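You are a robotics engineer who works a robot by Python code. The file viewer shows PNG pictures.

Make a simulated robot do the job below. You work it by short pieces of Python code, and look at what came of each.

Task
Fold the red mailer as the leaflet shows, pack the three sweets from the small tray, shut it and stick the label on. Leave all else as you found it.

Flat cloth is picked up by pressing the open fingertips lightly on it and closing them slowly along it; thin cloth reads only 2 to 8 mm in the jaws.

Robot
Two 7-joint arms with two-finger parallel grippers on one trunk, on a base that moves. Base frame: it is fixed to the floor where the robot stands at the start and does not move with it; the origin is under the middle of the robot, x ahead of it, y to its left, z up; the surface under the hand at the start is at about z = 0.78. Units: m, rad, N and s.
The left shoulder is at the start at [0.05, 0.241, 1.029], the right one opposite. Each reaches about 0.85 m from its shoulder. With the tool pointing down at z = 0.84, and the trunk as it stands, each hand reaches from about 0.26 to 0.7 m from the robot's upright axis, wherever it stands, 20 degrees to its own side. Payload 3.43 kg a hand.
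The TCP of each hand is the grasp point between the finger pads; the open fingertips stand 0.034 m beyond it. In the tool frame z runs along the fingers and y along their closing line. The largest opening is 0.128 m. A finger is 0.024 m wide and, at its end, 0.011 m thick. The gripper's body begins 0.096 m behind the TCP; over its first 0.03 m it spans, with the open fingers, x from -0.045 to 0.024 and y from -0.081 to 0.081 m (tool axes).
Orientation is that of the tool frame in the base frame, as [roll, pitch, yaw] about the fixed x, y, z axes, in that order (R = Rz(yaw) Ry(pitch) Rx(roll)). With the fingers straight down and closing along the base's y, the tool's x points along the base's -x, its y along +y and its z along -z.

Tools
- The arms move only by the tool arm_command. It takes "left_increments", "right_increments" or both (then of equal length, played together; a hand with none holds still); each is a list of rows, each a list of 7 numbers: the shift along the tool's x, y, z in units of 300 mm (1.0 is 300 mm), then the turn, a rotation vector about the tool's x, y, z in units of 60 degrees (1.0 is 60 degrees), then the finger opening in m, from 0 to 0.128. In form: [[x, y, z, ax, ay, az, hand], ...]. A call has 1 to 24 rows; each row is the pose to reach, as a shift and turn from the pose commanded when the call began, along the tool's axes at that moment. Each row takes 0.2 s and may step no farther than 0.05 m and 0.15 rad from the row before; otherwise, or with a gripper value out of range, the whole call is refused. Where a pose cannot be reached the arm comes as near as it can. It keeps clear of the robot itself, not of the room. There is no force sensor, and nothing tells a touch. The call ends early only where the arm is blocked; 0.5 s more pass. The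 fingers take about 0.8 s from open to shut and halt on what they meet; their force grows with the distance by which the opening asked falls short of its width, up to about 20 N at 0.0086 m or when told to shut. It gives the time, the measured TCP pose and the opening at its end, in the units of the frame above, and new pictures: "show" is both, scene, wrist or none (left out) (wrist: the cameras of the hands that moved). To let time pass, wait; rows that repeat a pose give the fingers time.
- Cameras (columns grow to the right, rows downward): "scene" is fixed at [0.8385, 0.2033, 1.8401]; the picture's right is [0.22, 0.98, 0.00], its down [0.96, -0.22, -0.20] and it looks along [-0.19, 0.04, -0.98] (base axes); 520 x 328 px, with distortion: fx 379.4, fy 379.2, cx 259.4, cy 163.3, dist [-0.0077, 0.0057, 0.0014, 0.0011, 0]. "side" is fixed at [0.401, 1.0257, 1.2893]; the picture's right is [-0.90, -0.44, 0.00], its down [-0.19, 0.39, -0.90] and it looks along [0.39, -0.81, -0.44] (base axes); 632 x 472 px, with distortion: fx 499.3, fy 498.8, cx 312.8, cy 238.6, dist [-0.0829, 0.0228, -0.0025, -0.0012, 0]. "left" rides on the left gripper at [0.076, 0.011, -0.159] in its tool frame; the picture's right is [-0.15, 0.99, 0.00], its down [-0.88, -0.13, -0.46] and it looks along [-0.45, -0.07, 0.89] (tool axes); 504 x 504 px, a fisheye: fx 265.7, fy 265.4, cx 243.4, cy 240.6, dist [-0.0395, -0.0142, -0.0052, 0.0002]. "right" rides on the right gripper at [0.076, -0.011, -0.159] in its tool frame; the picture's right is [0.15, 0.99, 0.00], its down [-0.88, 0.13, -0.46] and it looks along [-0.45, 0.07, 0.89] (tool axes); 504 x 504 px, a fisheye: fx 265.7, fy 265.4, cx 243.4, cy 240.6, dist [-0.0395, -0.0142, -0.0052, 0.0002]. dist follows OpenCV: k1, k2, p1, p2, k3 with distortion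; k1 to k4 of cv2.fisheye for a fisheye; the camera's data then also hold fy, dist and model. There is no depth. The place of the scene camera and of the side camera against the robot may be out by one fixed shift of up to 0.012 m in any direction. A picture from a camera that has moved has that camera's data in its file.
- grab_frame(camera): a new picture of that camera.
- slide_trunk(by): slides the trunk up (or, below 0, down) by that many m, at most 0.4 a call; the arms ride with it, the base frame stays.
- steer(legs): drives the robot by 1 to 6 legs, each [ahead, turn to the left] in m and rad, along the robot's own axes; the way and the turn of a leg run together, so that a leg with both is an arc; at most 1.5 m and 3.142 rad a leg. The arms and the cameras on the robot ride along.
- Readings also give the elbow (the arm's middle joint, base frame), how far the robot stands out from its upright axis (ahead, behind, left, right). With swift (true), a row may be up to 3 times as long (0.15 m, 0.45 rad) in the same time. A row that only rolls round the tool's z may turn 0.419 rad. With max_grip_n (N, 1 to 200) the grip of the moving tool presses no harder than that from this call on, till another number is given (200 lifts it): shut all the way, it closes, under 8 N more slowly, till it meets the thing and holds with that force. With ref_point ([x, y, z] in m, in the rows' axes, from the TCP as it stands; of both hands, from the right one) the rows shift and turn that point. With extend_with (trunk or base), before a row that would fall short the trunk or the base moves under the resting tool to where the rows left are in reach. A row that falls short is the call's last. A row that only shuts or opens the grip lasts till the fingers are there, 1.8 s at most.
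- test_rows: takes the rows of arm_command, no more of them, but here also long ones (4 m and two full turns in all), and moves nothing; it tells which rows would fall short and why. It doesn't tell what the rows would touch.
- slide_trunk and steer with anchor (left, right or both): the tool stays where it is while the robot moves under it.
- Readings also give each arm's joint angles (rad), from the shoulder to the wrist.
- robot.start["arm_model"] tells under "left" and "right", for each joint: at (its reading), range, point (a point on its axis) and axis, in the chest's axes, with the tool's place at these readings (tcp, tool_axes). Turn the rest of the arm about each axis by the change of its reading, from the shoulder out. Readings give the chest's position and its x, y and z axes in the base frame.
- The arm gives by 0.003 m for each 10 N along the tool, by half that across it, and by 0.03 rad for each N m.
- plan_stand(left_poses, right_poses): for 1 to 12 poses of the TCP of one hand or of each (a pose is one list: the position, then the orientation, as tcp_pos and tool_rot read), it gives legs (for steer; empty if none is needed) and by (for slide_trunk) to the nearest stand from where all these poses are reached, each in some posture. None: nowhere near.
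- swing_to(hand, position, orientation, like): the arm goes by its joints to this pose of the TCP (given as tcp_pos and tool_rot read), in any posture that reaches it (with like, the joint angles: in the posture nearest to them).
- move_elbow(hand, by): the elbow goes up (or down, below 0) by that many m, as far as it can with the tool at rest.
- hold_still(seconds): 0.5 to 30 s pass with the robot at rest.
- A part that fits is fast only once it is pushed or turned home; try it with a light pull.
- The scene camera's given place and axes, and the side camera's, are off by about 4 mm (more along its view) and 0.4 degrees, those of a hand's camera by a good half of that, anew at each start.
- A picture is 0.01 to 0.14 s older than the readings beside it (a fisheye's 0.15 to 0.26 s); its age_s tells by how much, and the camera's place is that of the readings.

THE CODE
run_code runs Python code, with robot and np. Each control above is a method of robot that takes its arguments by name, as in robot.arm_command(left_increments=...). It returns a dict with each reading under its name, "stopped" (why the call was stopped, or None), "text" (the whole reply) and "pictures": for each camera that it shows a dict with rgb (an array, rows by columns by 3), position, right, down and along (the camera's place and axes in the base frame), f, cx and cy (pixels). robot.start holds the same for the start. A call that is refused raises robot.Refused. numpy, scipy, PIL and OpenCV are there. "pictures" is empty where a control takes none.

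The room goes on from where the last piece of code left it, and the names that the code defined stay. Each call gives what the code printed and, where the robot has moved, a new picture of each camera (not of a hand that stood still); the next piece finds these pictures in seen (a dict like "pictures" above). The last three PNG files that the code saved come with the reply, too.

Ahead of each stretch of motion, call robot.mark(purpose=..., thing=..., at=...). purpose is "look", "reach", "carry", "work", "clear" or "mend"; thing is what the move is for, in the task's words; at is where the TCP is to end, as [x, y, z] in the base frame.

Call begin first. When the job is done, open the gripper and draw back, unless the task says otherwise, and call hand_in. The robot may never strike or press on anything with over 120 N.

Request:
begin()

```text
The code runs in /workdir/runs/start0.
t: 0.0
left_tcp_pos: [0.4751, 0.1503, 1.0084]
left_tool_rot: [3.141, 0.001, 3.141]
left_gripper_width: 0.1278
left_joint angles: [1.852, 0.494, -1.285, 1.438, -1.36, 2.011, -2.114]
left_elbow: [0.3196, 0.3733, 1.1108]
right_tcp_pos: [0.3833, -0.2155, 0.9392]
right_tool_rot: [3.142, -0.001, -3.141]
right_gripper_width: 0.128
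right_joint angles: [1.59, 0.845, -1.094, 1.995, -1.34, 2.011, -1.937]
right_elbow: [0.2696, -0.4617, 1.0421]
trunk travel left (down, up): [-0.2, 0.201]
robot x, y, heading: [0.0016, 0.0022, 0.0]
stands out: [0.522, 0.28, 0.441, 0.531]
chest position: [0.0005, 0.0004, 1.0291]
chest axes: [[1.0, 0.0, 0.0], [0.0, 1.0, 0.0], [0.0, 0.0, 1.0]]
at 0 s; pictures: scene, right, left, side
```

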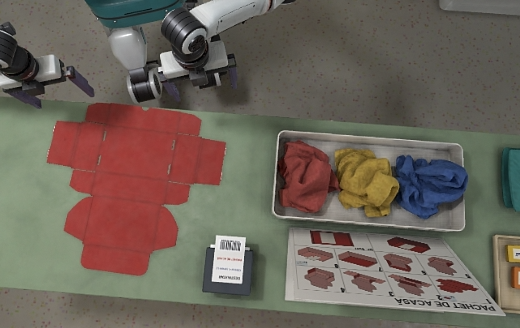

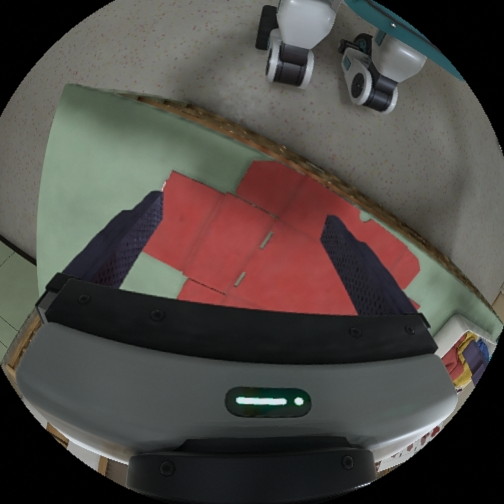

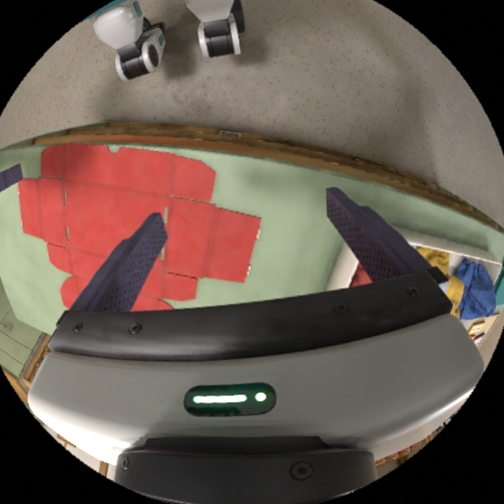

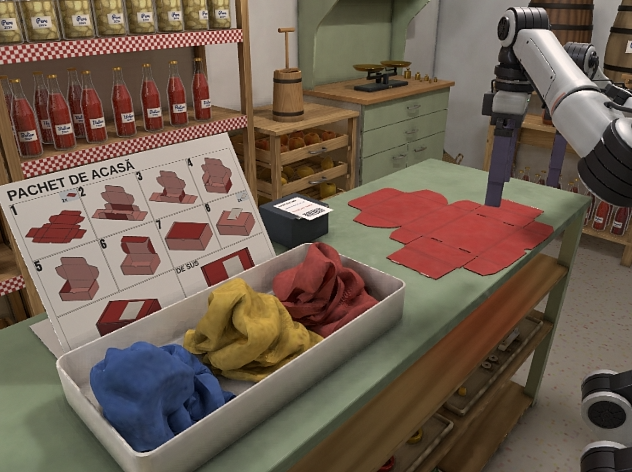

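```python
from PIL import Image
import cv2, os
print(robot.start.keys())
P0=robot.start['pictures']
for k,v in P0.items():
    print(k,{kk:(vv if kk!='rgb' else vv.shape) for kk,vv in v.items()})
def save(img,name,s=1,box=None):
    im=Image.fromarray(img)
    if box: im=im.crop(box)
    im=im.resize((int(im.width*s),int(im.height*s)),Image.LANCZOS)
    im.save(name)
save(P0['side']['rgb'],'a.png',4.5,(0,130,290,370))
save(P0['scene']['rgb'],'b.png',3)
im=P0['scene']['rgb'][220:328,280:520]
save(np.ascontiguousarray(im[::-1,::-1]),'c.png',6)
print(robot.start['arm_model'])
```

```text
dict_keys(['stopped', 'text', 't', 'left_tcp_pos', 'left_tool_rot', 'left_gripper_width', 'left_joint angles', 'left_elbow', 'right_tcp_pos', 'right_tool_rot', 'right_gripper_width', 'right_joint angles', 'right_elbow', 'trunk travel left (down, up)', 'robot x, y, heading', 'stands out', 'chest position', 'chest axes', 'pictures', 'arm_model'])
scene {'position': array([0.8385, 0.2033, 1.8401]), 'right': array([0.2219, 0.9751, 0.    ]), 'down': array([ 0.9562, -0.2176, -0.1959]), 'along': array([-0.1911,  0.0435, -0.9806]), 'f': 379.4, 'cx': 259.4, 'cy': 163.3, 'fy': 379.2, 'dist': array([-0.0077,  0.0057,  0.0014,  0.0011,  0.    ]), 'model': 'radial', 'age_s': 0.065, 'rgb': (328, 520, 3)}
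right {'position': array([ 0.3068, -0.2286,  1.0974]), 'right': array([-1.455e-01,  9.893e-01, -1.000e-04]), 'down': array([0.8801, 0.1294, 0.4569]), 'along': array([ 0.452 ,  0.0663, -0.8896]), 'f': 265.7, 'cx': 243.4, 'cy': 240.6, 'fy': 265.4, 'dist': array([-0.0395, -0.0142, -0.0052,  0.0002]), 'model': 'fisheye', 'age_s': 0.186, 'rgb': (504, 504, 3)}
left {'position': array([0.3992, 0.1594, 1.1673]), 'right': array([ 0.1454,  0.9894, -0.0016]), 'down': array([ 0.8806, -0.1286,  0.4561]), 'along': array([ 0.451 , -0.0678, -0.8899]), 'f': 265.7, 'cx': 243.4, 'cy': 240.6, 'fy': 265.4, 'dist': array([-0.0395, -0.0142, -0.0052,  0.0002]), 'model': 'fisheye', 'age_s': 0.194, 'rgb': (504, 504, 3)}
side {'position': array([0.401 , 1.0257, 1.2893]), 'right': array([-0.8999, -0.436 ,  0.    ]), 'down': array([-0.1912,  0.3945, -0.8988]), 'along': array([ 0.3919, -0.8088, -0.4384]), 'f': 499.3, 'cx': 312.8, 'cy': 238.6, 'fy': 498.8, 'dist': array([-0.0829,  0.0228, -0.0025, -0.0012,  0.    ]), 'model': 'radial', 'age_s': 0.081, 'rgb': (472, 632, 3)}
{'left': {'at': [1.85127, 0.49393, -1.28526, 1.43867, -1.35996, 2.00992, -2.1129], 'range': [[-1.15192, 2.96706], [-0.40143, 2.56563], [-2.56563, 2.56563], [0.03491, 2.51327], [-2.86234, 2.86234], [-2.00713, 2.00713], [-3.00197, 3.00197]], 'point': [[0.05, 0.1767, 0.0], [0.05, 0.2411, 0.0], [0.1287, 0.2852, 0.0227], [0.3195, 0.3712, 0.0835], [0.3802, 0.3085, 0.1281], [0.4755, 0.1503, 0.2149], [0.4755, 0.1503, 0.1599]], 'axis': [[0.0, -1.0, 0.0], [-0.2768, 0.0, 0.9609], [-0.846, -0.4741, -0.2437], [0.394, -0.248, -0.885], [-0.4674, 0.775, -0.4253], [0.8563, 0.5164, -0.0001], [0.0, 0.0001, 1.0]], 'slides': [False, False, False, False, False, False, False], 'tcp': [0.4755, 0.1503, -0.0211], 'tool_axes': [[-1.0, -0.0005, 0.0], [-0.0005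, 1.0, -0.0001], [0.0, -0.0001, -1.0]]}, 'right': {'at': [1.59052, 0.84561, -1.09345, 1.99543, -1.34041, 2.00992, -1.93679], 'range': [[-1.15192, 2.96706], [-0.40143, 2.56563], [-2.56563, 2.56563], [0.03491, 2.51327], [-2.86234, 2.86234], [-2.00713, 2.00713], [-3.00197, 3.00197]], 'point': [[0.05, -0.1768, 0.0], [0.05, -0.2412, 0.0], [0.1117, -0.3107, 0.0012], [0.2687, -0.4614, 0.0135], [0.3173, -0.389, 0.0585], [0.3834, -0.2166, 0.1452], [0.3834, -0.2166, 0.0902]], 'axis': [[0.0, -1.0, 0.0], [0.0198, 0.0, -0.9998], [0.6632, -0.7484, 0.0131], [-0.3613, -0.3047, 0.8812], [0.3241, 0.8451, 0.4251], [-0.9337, 0.3581, 0.0001], [-0.0001, -0.0001, -1.0]], 'slides': [False, False, False, False, False, False, False], 'tcp': [0.3834, -0.2166, -0.0908], 'tool_axes': [[-1.0, 0.0001, 0.0001], [0.0001, 1.0, -0.0001], [-0.0001, -0.0001, -1.0]]}}
at 0 s; pictures: a.png, b.png, c.png
```

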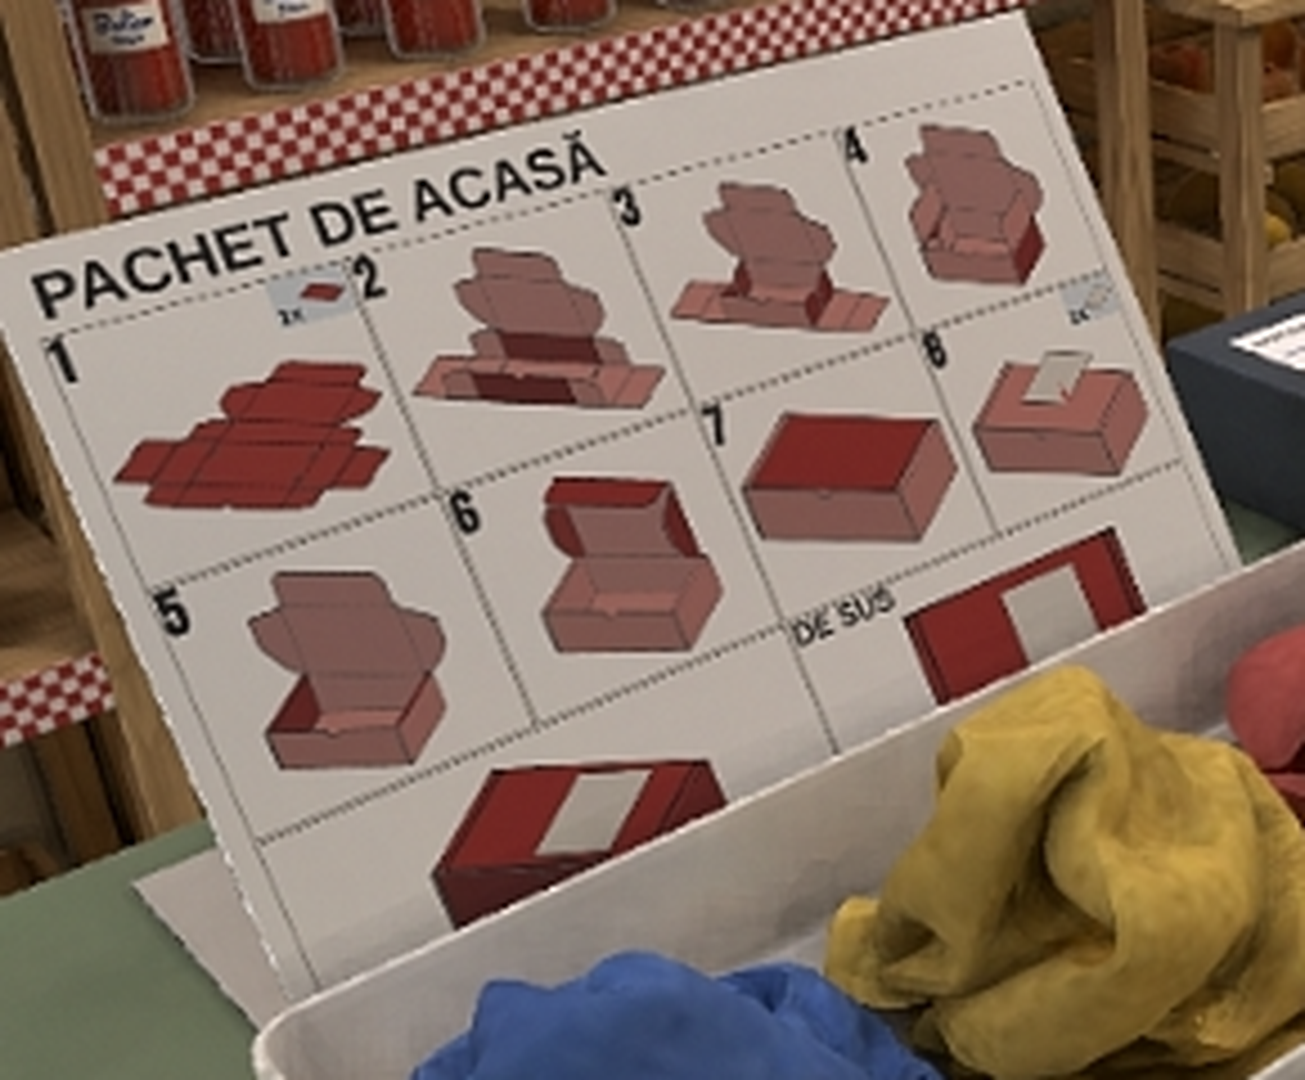

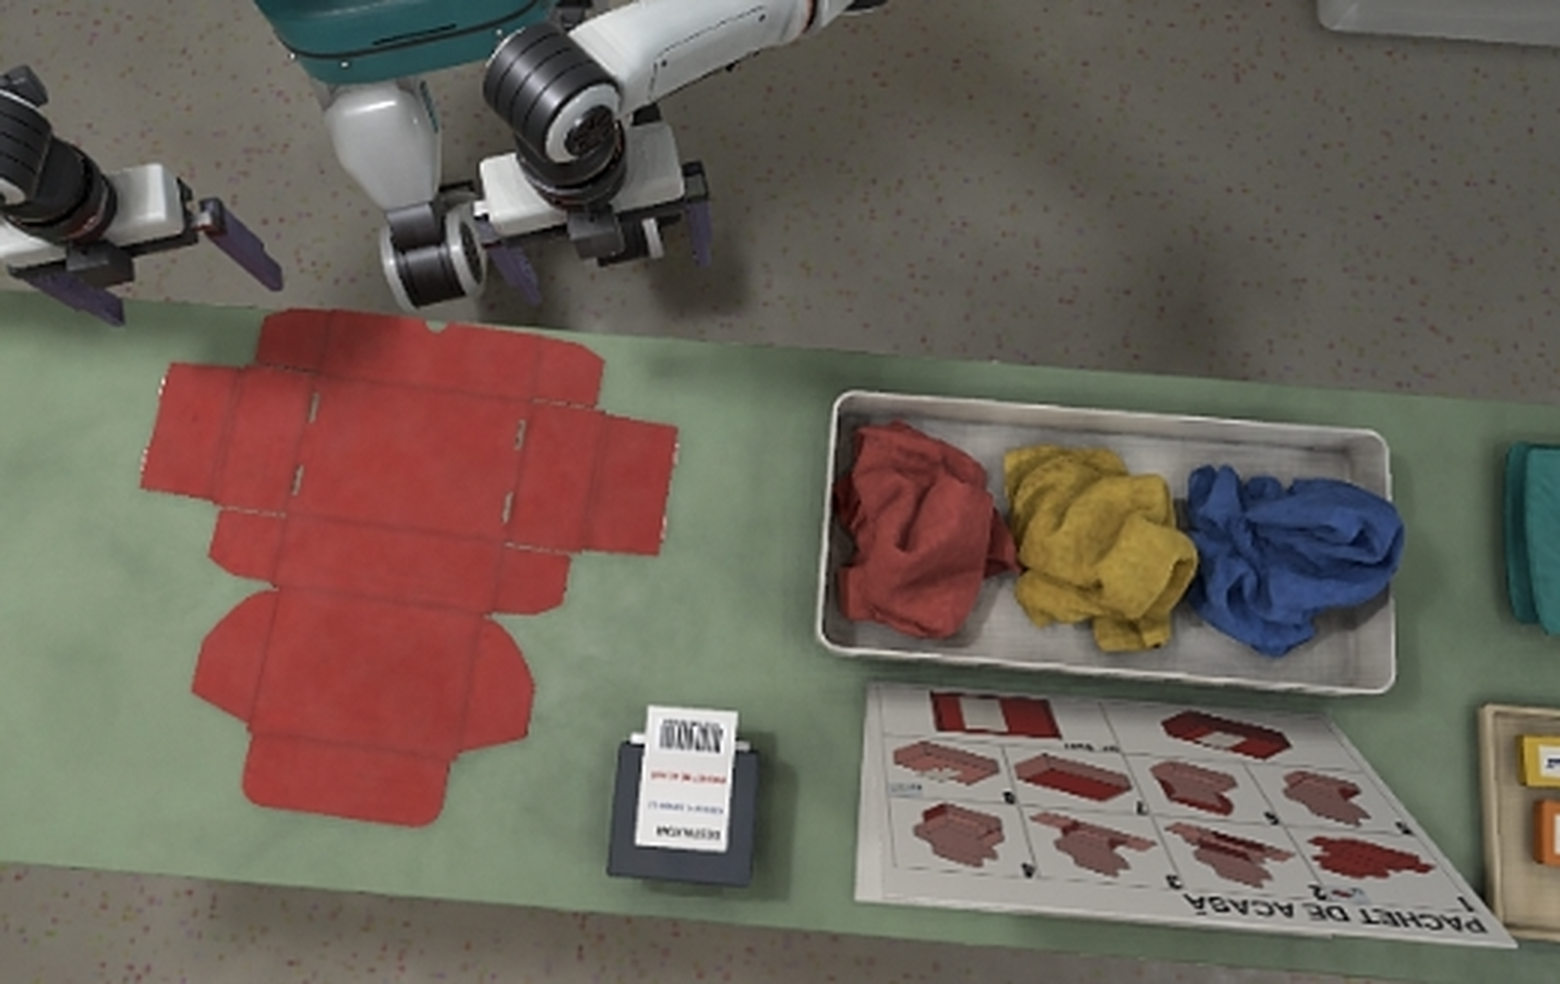

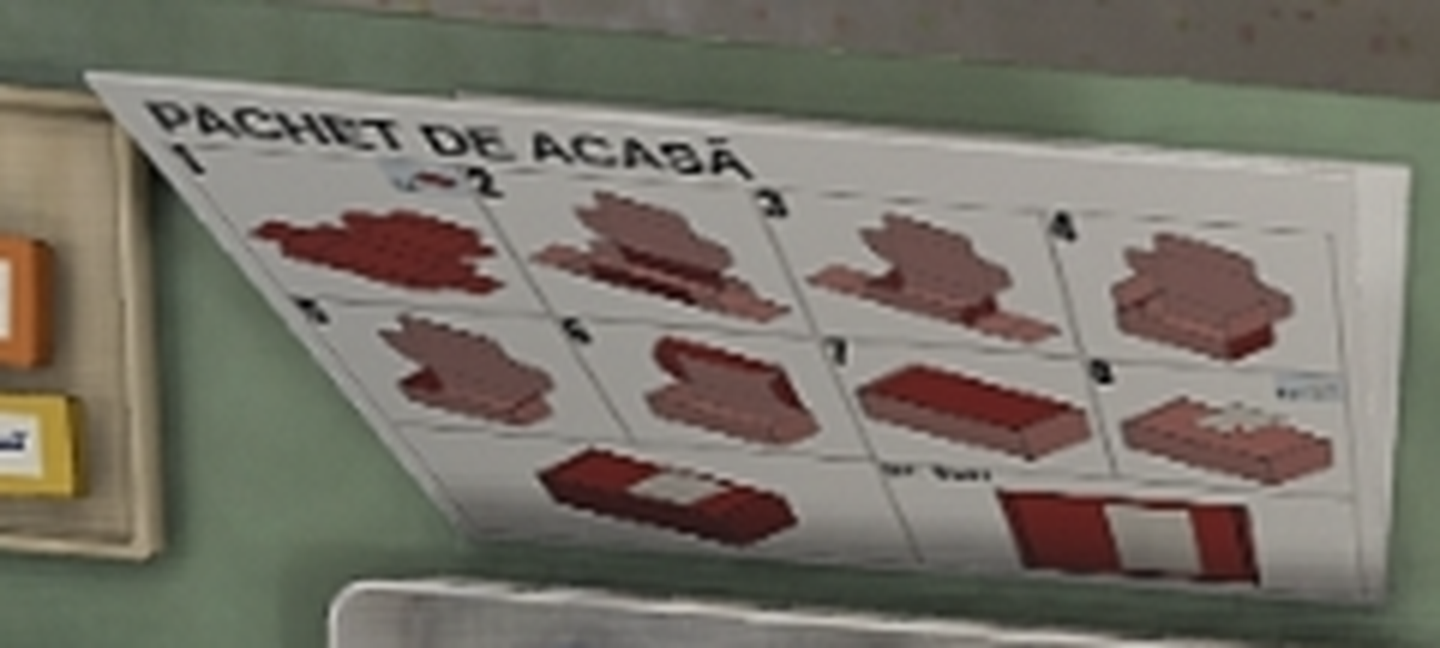

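```python
from scipy.spatial.transform import Rotation as Rot
def avg(cam,n=6):
    fs=[robot.grab_frame(camera=cam)['pictures'][cam] for i in range(n)]
    c=dict(fs[-1]); c['rgb']=np.clip(np.mean([f['rgb'].astype(float) for f in fs],0)+.5,0,255).astype(np.uint8)
    return c
def camR(c): 
    M=np.array([c['right'],c['down'],c['along']],float)
    u,s,vt=np.linalg.svd(M); return u@vt
def proj(c,P):
    P=np.asarray(P,float); sh=P.shape[:-1]; P=P.reshape(-1,3)
    q=(P-c['position'])@camR(c).T
    d=c['dist']
    if c['model']=='fisheye':
        r=np.hypot(q[:,0],q[:,1])+1e-12; th=np.arctan2(r,q[:,2])
        td=th*(1+d[0]*th**2+d[1]*th**4+d[2]*th**6+d[3]*th**8)
        x=q[:,0]/r*td; y=q[:,1]/r*td
    else:
        a=q[:,0]/q[:,2]; b=q[:,1]/q[:,2]; r2=a*a+b*b
        k=1+d[0]*r2+d[1]*r2**2+d[4]*r2**3
        x=a*k+2*d[2]*a*b+d[3]*(r2+2*a*a); y=b*k+d[2]*(r2+2*b*b)+2*d[3]*a*b
    return np.stack([x*c['f']+c['cx'],y*c['fy']+c['cy']],-1).reshape(sh+(2,))
def ray(c,uv):
    x=(uv[0]-c['cx'])/c['f']; y=(uv[1]-c['cy'])/c['fy']; d=c['dist']
    if c['model']=='fisheye':
        td=np.hypot(x,y)+1e-12; th=td
        for i in range(40): th=td/(1+d[0]*th**2+d[1]*th**4+d[2]*th**6+d[3]*th**8)
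        v=np.array([x/td*np.sin(th),y/td*np.sin(th),np.cos(th)])
    else:
        a,b=x,y
        for i in range(30):
            r2=a*a+b*b;k=1+d[0]*r2+d[1]*r2**2+d[4]*r2**3
            a=(x-2*d[2]*a*b-d[3]*(r2+2*a*a))/k; b=(y-d[2]*(r2+2*b*b)-2*d[3]*a*b)/k
        v=np.array([a,b,1.]); v/=np.linalg.norm(v)
    return camR(c).T@v
def onz(c,uv,z):
    r=ray(c,uv); return c['position']+r*(z-c['position'][2])/r[2]
def tri(*obs):
    A=np.zeros((3,3));b=np.zeros(3)
    for c,uv in obs:
        r=ray(c,uv);M=np.eye(3)-np.outer(r,r);A+=M;b+=M@c['position']
    p=np.linalg.solve(A,b)
    return p,[np.round(proj(c,p)-uv,1) for c,uv in obs]
def planeview(c,o,ex,ey,w,h,res):
    # image col along ex, row along ey
    u,v=np.meshgrid(np.arange(int(w/res))*res,np.arange(int(h/res))*res)
    Pw=np.array(o)+u[...,None]*np.array(ex)+v[...,None]*np.array(ey)
    m=proj(c,Pw).astype(np.float32)
    return cv2.remap(c['rgb'],m[...,0],m[...,1],cv2.INTER_CUBIC)
C0={k:avg(k) for k in ['scene','side','left','right']}
def top(c,z,x0=0.95,x1=0.35,y0=0.3,y1=-0.45,res=0.0006,grid=True):
    im=planeview(c,[x0,y0,z],[0,-1,0],[-1,0,0],y0-y1,x0-x1,res).copy()
    if grid:
        for x in np.arange(np.ceil(x1*20)/20,x0,0.05):
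            r=int((x0-x)/res); cv2.line(im,(0,r),(14,r),(255,255,0),1); cv2.putText(im,'%.2f'%x,(15,r+4),0,.4,(255,255,0),1)
        for y in np.arange(np.ceil(y1*20)/20,y0,0.05):
            r=int((y0-y)/res); cv2.line(im,(r,0),(r,14),(255,255,0),1); cv2.putText(im,'%.2f'%y,(r-15,26),0,.4,(255,255,0),1)
    return im
save(top(C0['scene'],0.78),'a.png');save(top(C0['left'],0.78),'b.png');save(top(C0['right'],0.78),'c.png')
```

```text
at 0 s; pictures: a.png, b.png, c.png
```

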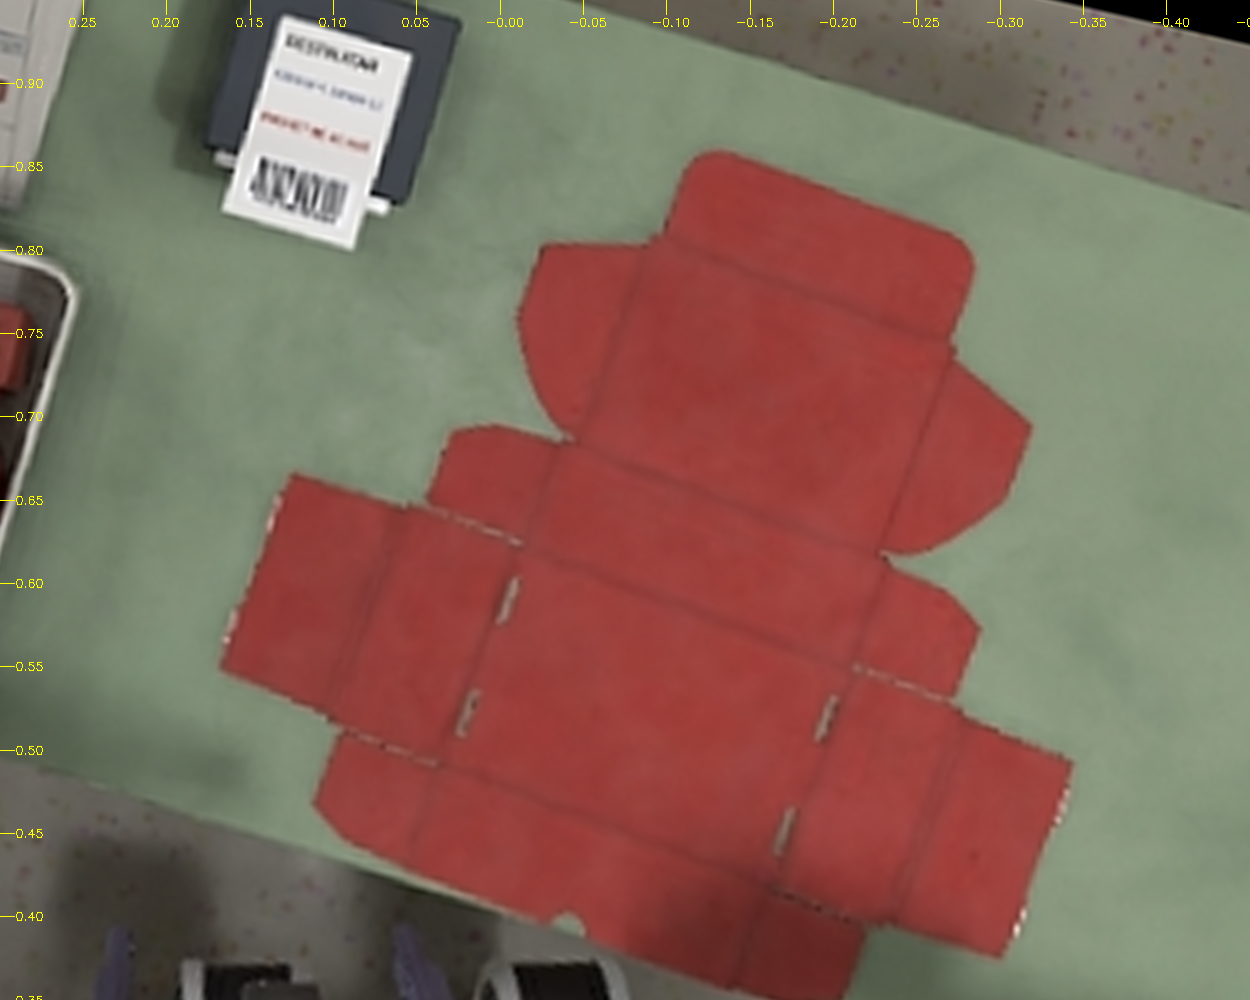

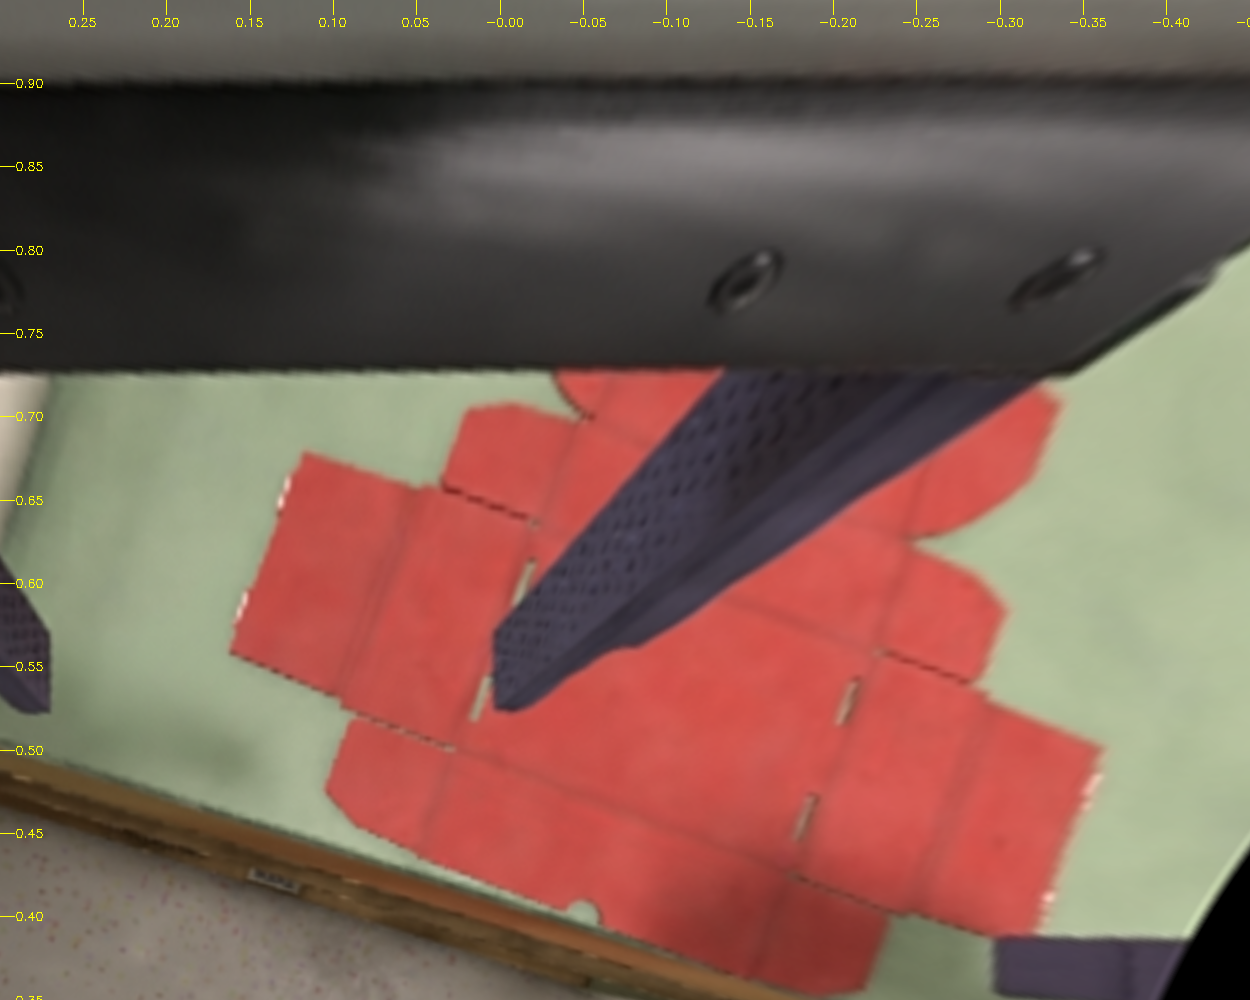

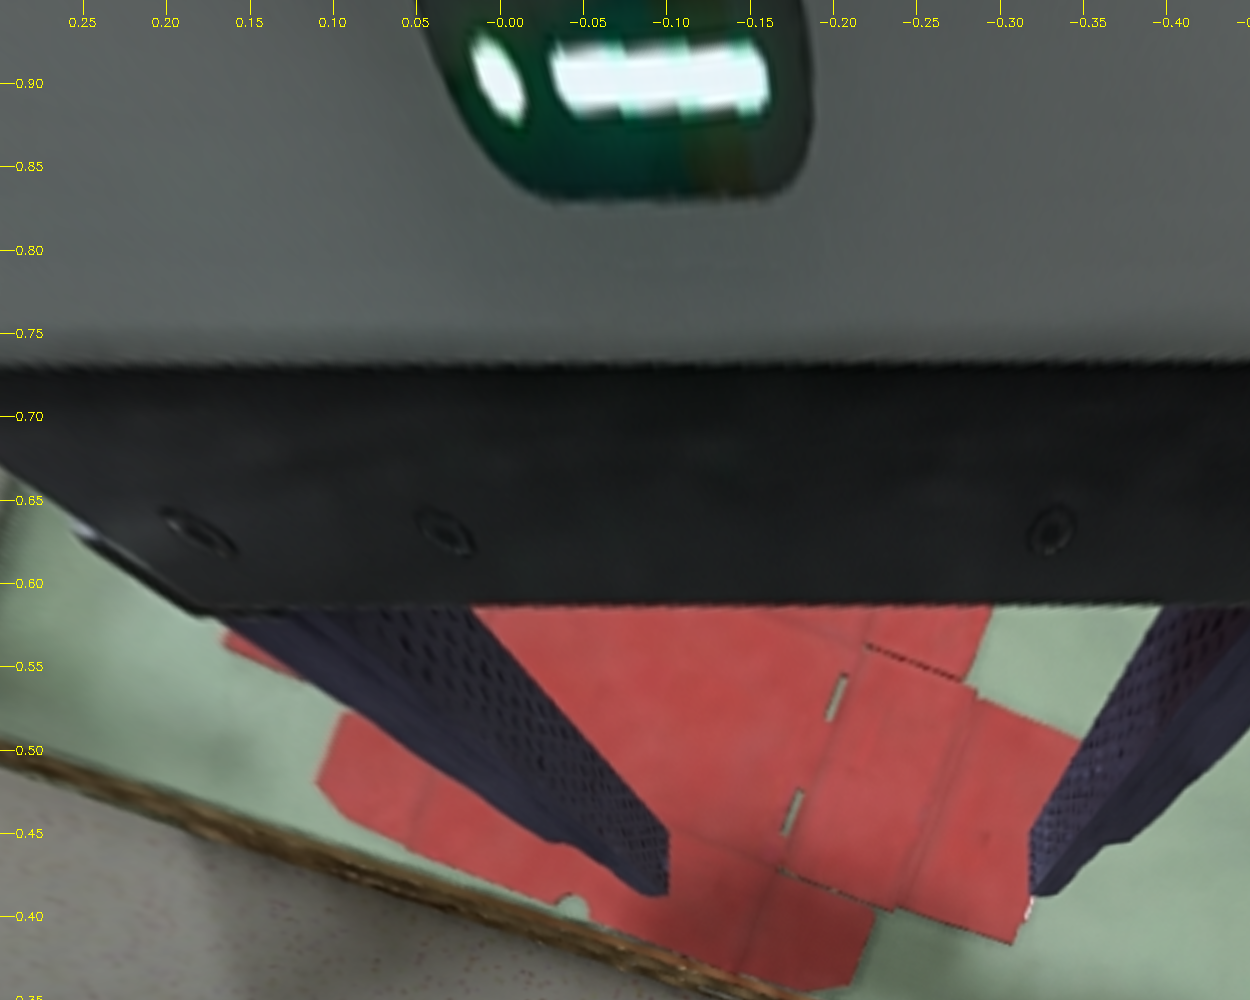

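```python
def tp(c,px,py,z=0.78,x0=.95,y0=.3,res=.0006): return proj(c,np.array([x0-py*res,y0-px*res,z]))
L,R,S=C0['left'],C0['right'],C0['scene']
pts={'slotRF':((850,699),(837,696),(827,718)),'slotRN':((807,816),(793,812),(785,831)),'earR':((795,876),(779,870),(775,889)),'earRb':((878,653),(867,647),(855,668)),'earL':((326,789),(316,782),(313,803)),'notch':((583,901),(572,893),(568,909))}
for k,(l,r,s) in pts.items():
    print(k,tri((L,tp(L,*l)),(R,tp(R,*r))), tri((L,tp(L,*l)),(R,tp(R,*r)),(S,tp(S,*s))))
# leaflet
sd=C0['side']
save(sd['rgb'],'a.png',5,(330,170,600,300))
src=np.float32([[-2,186],[228,132],[305,300],[68,361]])
H=cv2.getPerspectiveTransform(src,np.float32([[0,0],[1500,0],[1500,1100],[0,1100]]))
save(cv2.warpPerspective(sd['rgb'],H,(1500,1100),flags=cv2.INTER_LANCZOS4),'b.png')
save(sd['rgb'],'c.png',9,(240,180,360,260))
```

```text
slotRF (array([ 0.52779733, -0.20288705,  0.78712764]), [array([ 0. , -0.2]), array([-0.1,  0.3])]) (array([ 0.52454459, -0.19823031,  0.7903696 ]), [array([ 0.2, -1.3]), array([3.4, 0.1]), array([-2. ,  1.2])])
slotRN (array([ 0.45904727, -0.17713574,  0.78788304]), [array([ 0. , -0.1]), array([-0. ,  0.1])]) (array([ 0.45711466, -0.17318805,  0.78991714]), [array([ 0.5, -1.1]), array([ 3.3, -0.1]), array([-1.9,  1.1])])
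earR (array([ 0.42411022, -0.169117  ,  0.78928123]), [array([-0. ,  0.2]), array([ 0.1, -0.2])]) (array([ 0.42273946, -0.16594852,  0.79073489]), [array([ 0.5, -0.7]), array([ 2.9, -0.4]), array([-1.5,  1. ])])
earRb (array([ 0.5557659 , -0.22027363,  0.78689873]), [array([-0. ,  0.2]), array([ 0.1, -0.2])]) (array([ 0.55302761, -0.21563809,  0.78926527]), [array([ 0.4, -0.7]), array([ 3.3, -0.3]), array([-2.1,  0.9])])
earL (array([0.47668179, 0.10479998, 0.78527443]), [array([-0.1,  0.8]), array([ 0.3, -0.6])]) (array([0.4746378 , 0.1076658 , 0.78660867]), [array([ 1.5, -0.7]), array([ 2.2, -1.1]), array([-1.5,  1.7])])
notch (array([ 0.41057376, -0.0467761 ,  0.78652251]), [array([-0.1,  0.9]), array([ 0.4, -0.9])]) (array([ 0.40956208, -0.04386629,  0.78681582]), [array([ 1.2, -0.2]), array([ 2.5, -1.2]), array([-1.4,  1. ])])
at 0 s; pictures: a.png, b.png, c.png
```

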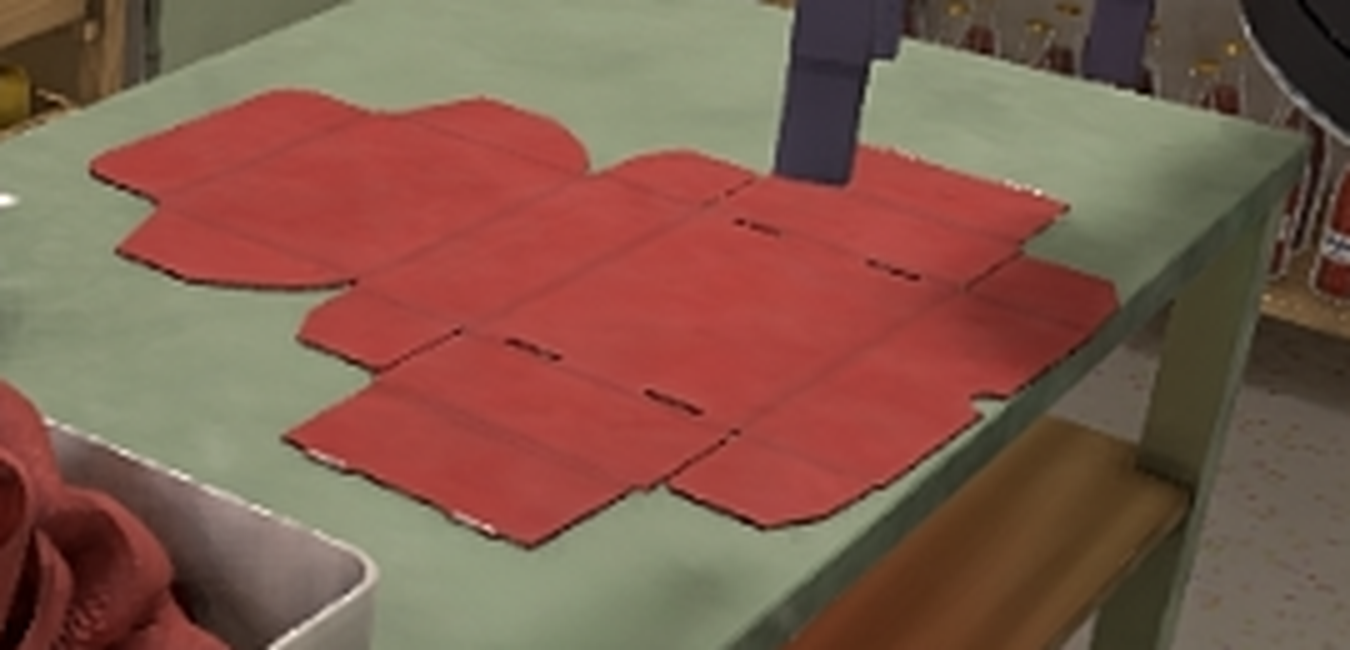

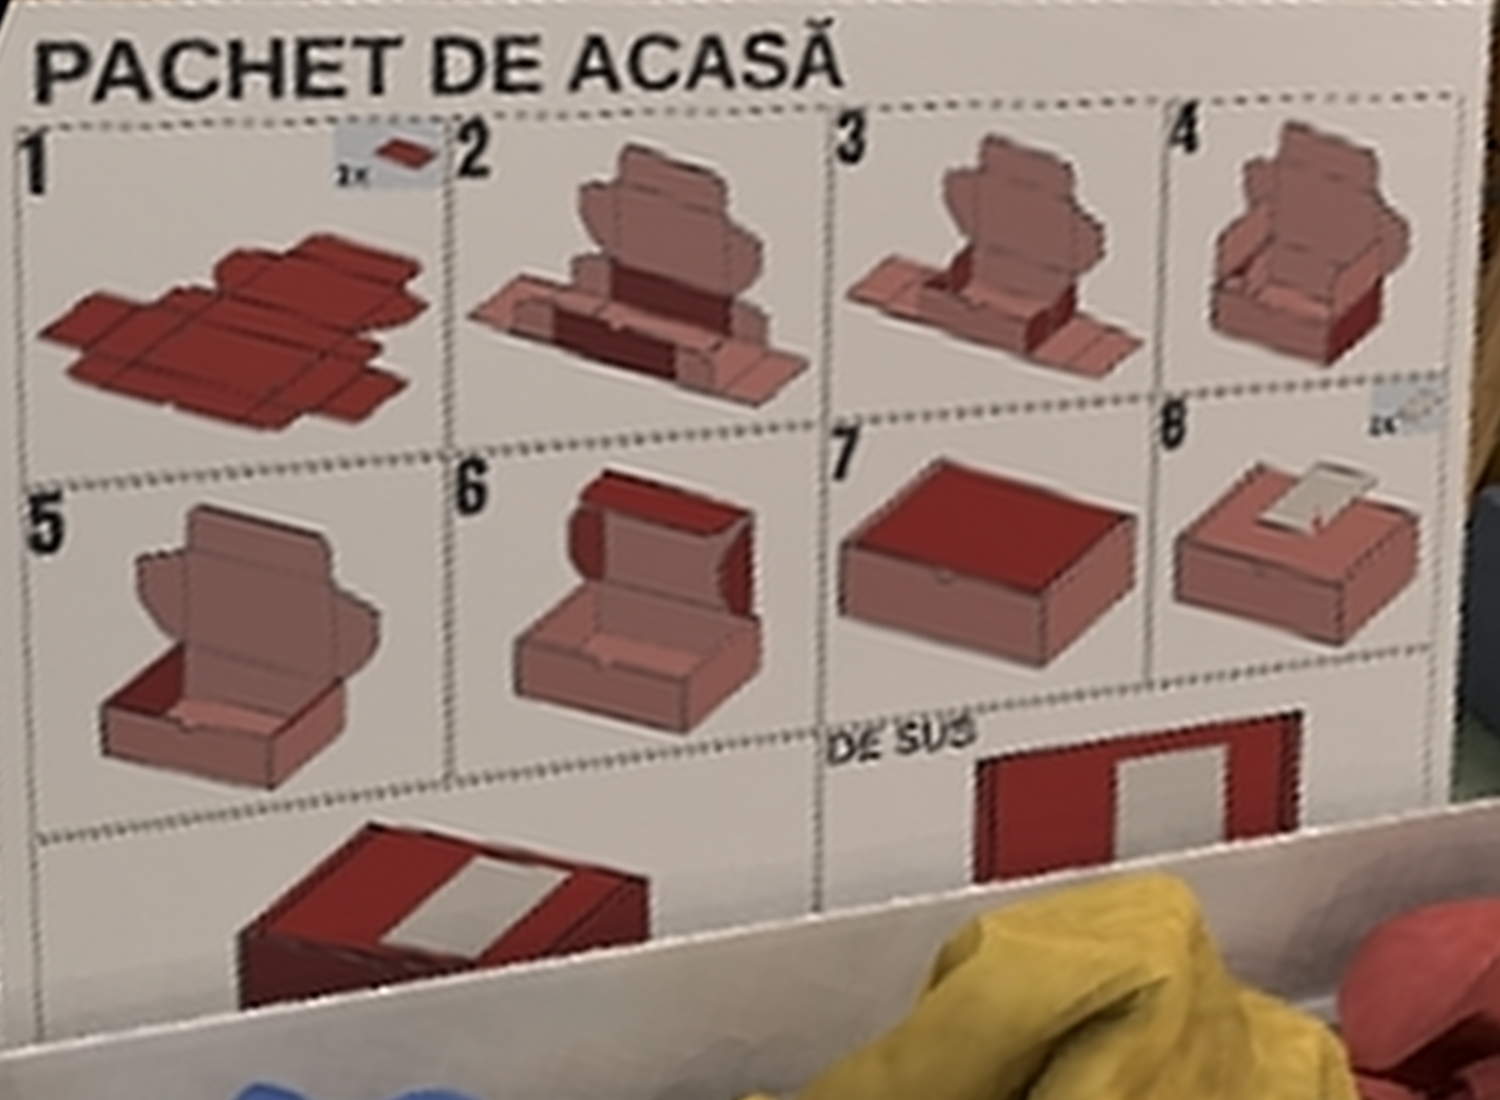

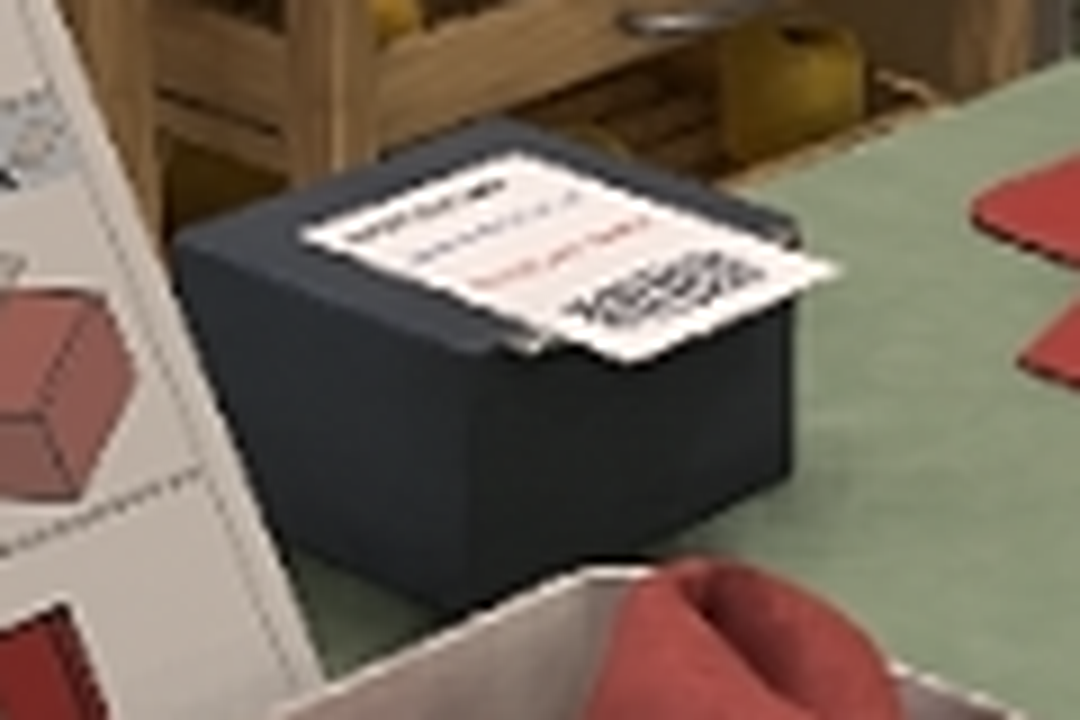

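```python
save(sd['rgb'],'a.png',6,(460,0,632,220))
save(top(S,0.785,x0=1.25,x1=0.15,y0=1.05,y1=-0.6,res=0.0011),'b.png')
save(L['rgb'],'c.png',4,(20,130,480,360))
```

```text
at 0 s; pictures: a.png, b.png, c.png
```

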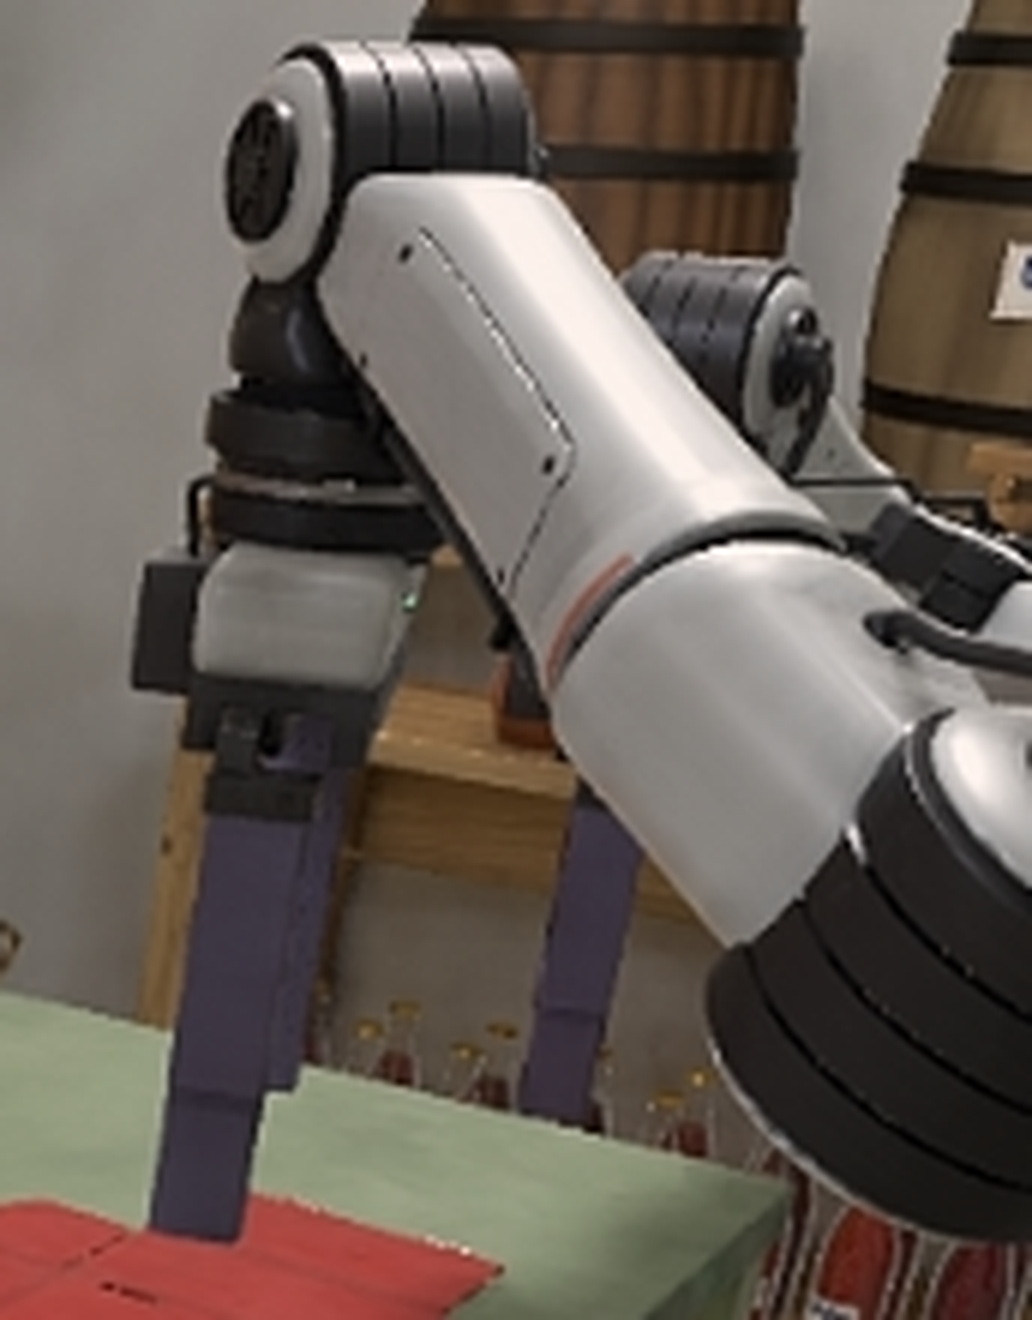

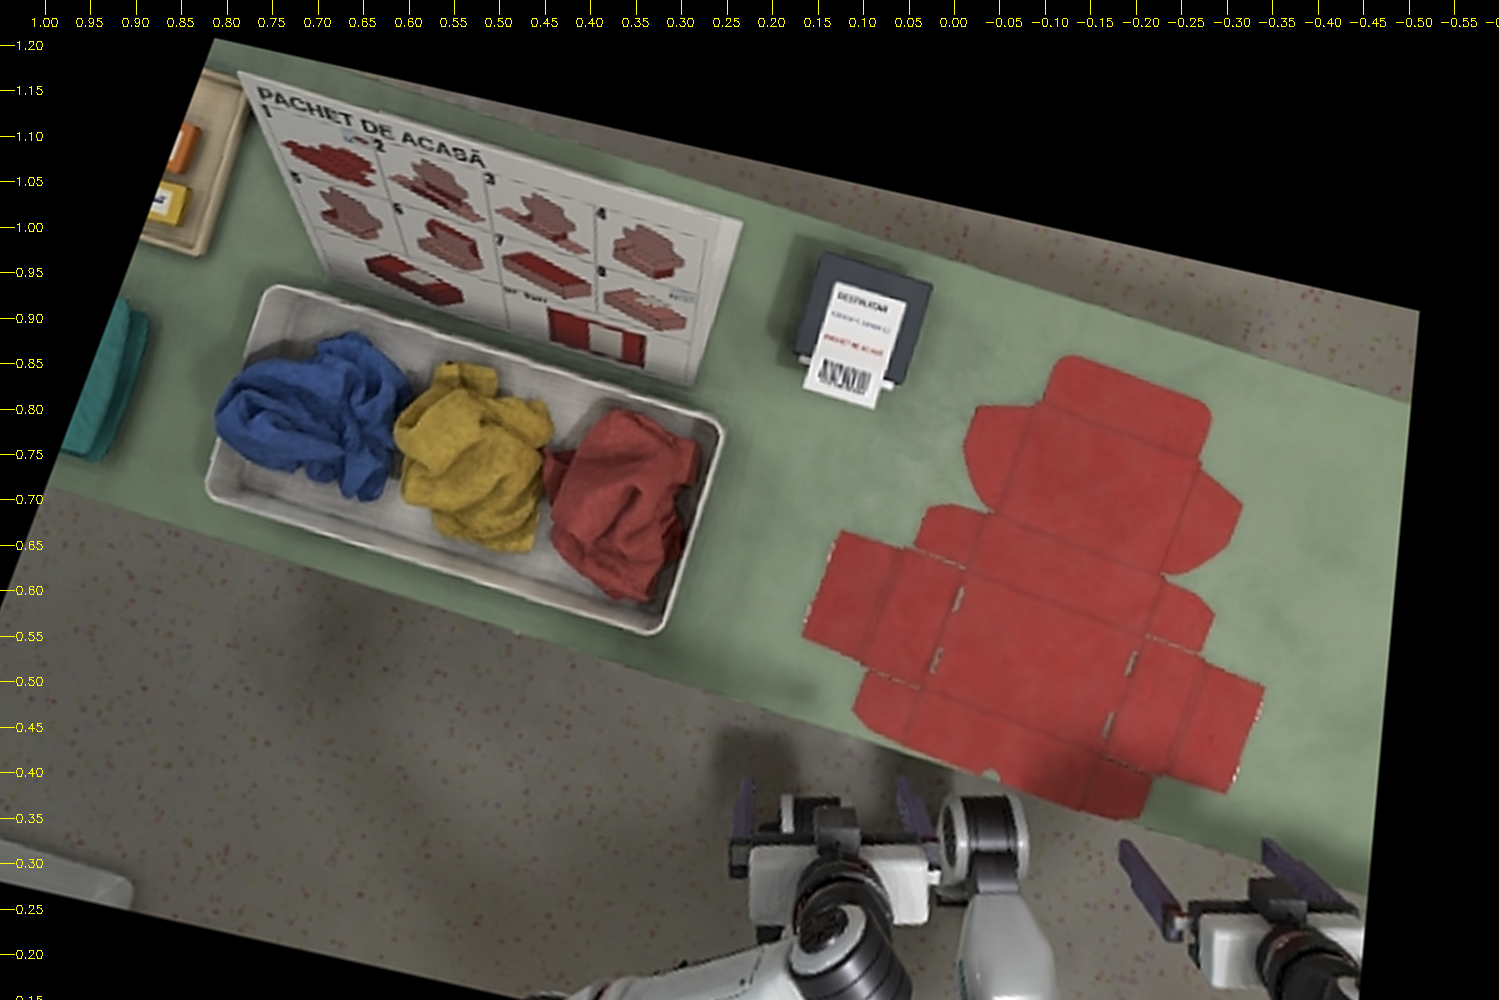

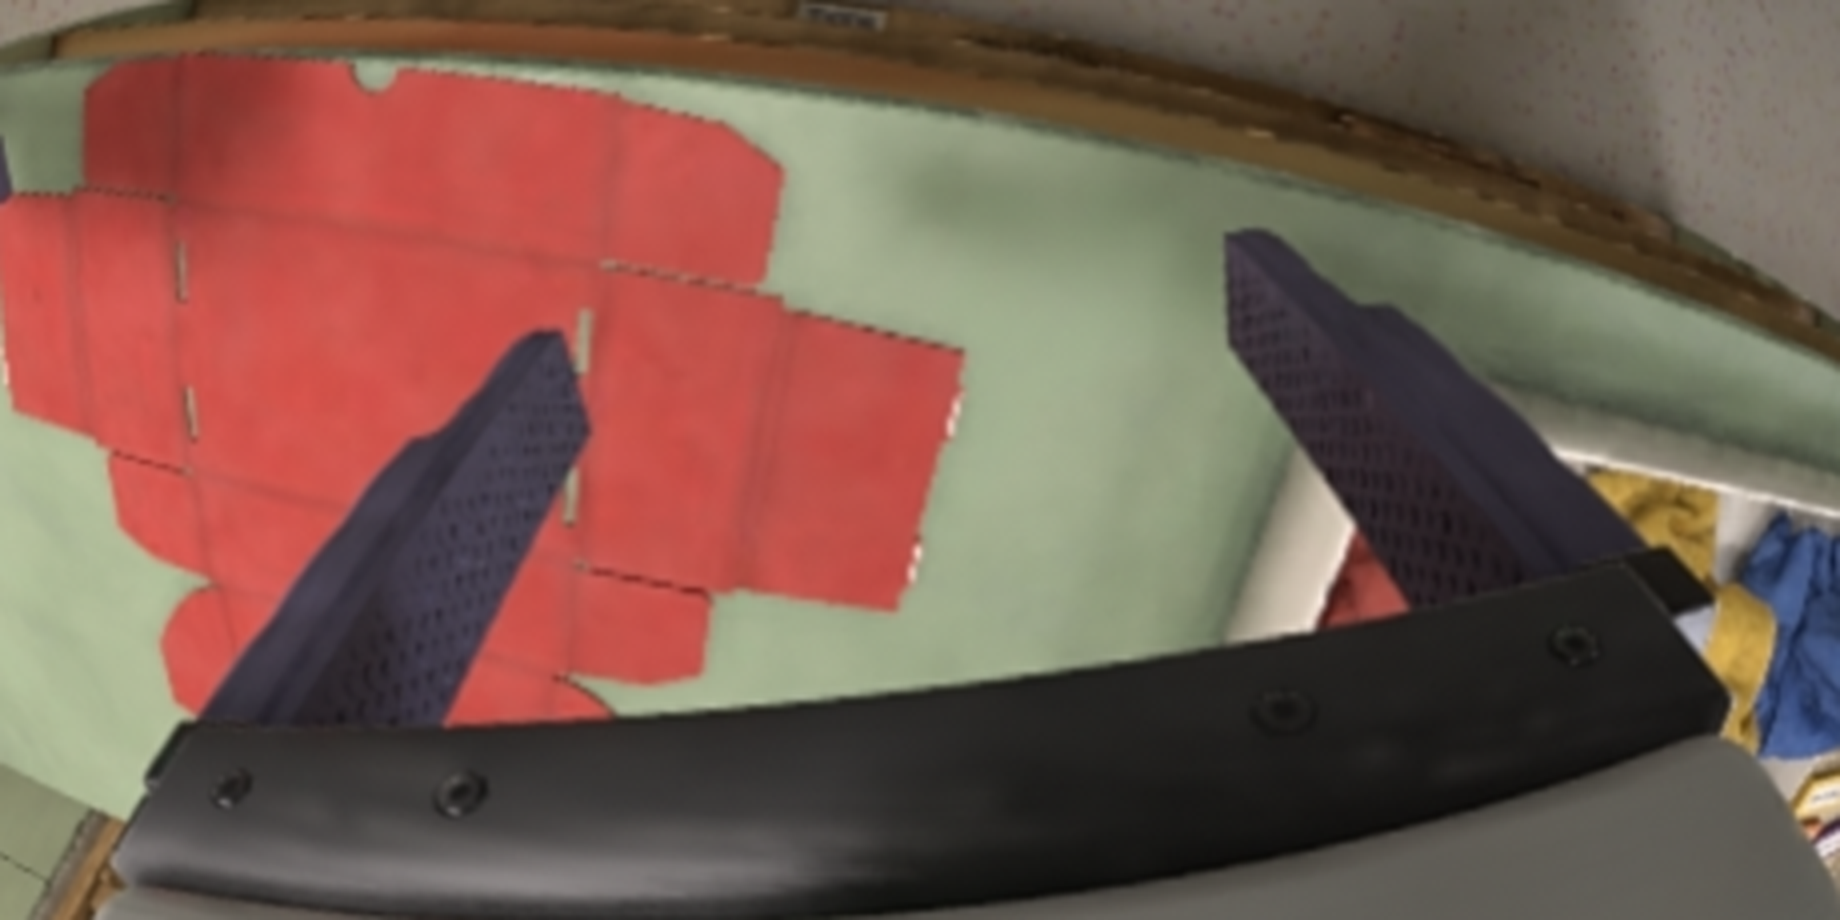

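```python
def RM(rpy): return Rot.from_euler('xyz',rpy).as_matrix()
st=robot.start
Rl=RM(st['left_tool_rot']); pl=np.array(st['left_tcp_pos'])
# side-face plane of finger
im=planeview(L,pl+Rl@np.array([0.012,-0.11,0.05]),Rl[:,1],-Rl[:,2],0.22,0.14,0.0002).copy()
for y in np.arange(-0.10,0.11,0.01):
    x=int((y+0.11)/0.0002); cv2.line(im,(x,0),(x,700),(255,255,0) if abs(y)>1e-6 else (255,0,0),1); cv2.putText(im,'%.0f'%(y*1000),(x+2,12),0,.4,(0,0,0),1)
for z in np.arange(-0.08,0.05,0.01):
    x=int((0.05-z)/0.0002); cv2.line(im,(0,x),(1100,x),(255,255,0),1); cv2.putText(im,'%.0f'%(z*1000),(2,x-2),0,.4,(0,0,0),1)
save(im,'a.png')
# blank frame
def frame(cx,cy,deg,z=0.787):
    t=np.radians(deg); T=np.eye(4); T[:3,:3]=Rot.from_euler('z',t).as_matrix(); T[:3,3]=[cx,cy,z]; return T
def btop(c,T,dz=0,a0=0.36,a1=-0.17,b0=0.29,b1=-0.29,res=0.0005,step=0.02):
    o=T[:3,:3]@np.array([a0,b0,dz])+T[:3,3]
    im=planeview(c,o,-T[:3,1],-T[:3,0],b0-b1,a0-a1,res).copy()
    for a in np.arange(np.ceil(a1/step)*step,a0,step):
        r=int(round((a0-a)/res)); cv2.line(im,(0,r),(10,r),(255,255,0),1); cv2.putText(im,'%.0f'%(a*1000),(11,r+4),0,.35,(255,255,0),1)
    for b in np.arange(np.ceil(b1/step)*step,b0,step):
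        r=int(round((b0-b)/res)); cv2.line(im,(r,0),(r,10),(255,255,0),1); cv2.putText(im,'%.0f'%(b*1000),(r-12,22),0,.35,(255,255,0),1)
    return im
B=frame(0.527,-0.091,-20.3)
save(btop(S,B),'b.png'); save(btop(L,B),'c.png')
```

```text
at 0 s; pictures: a.png, b.png, c.png
```

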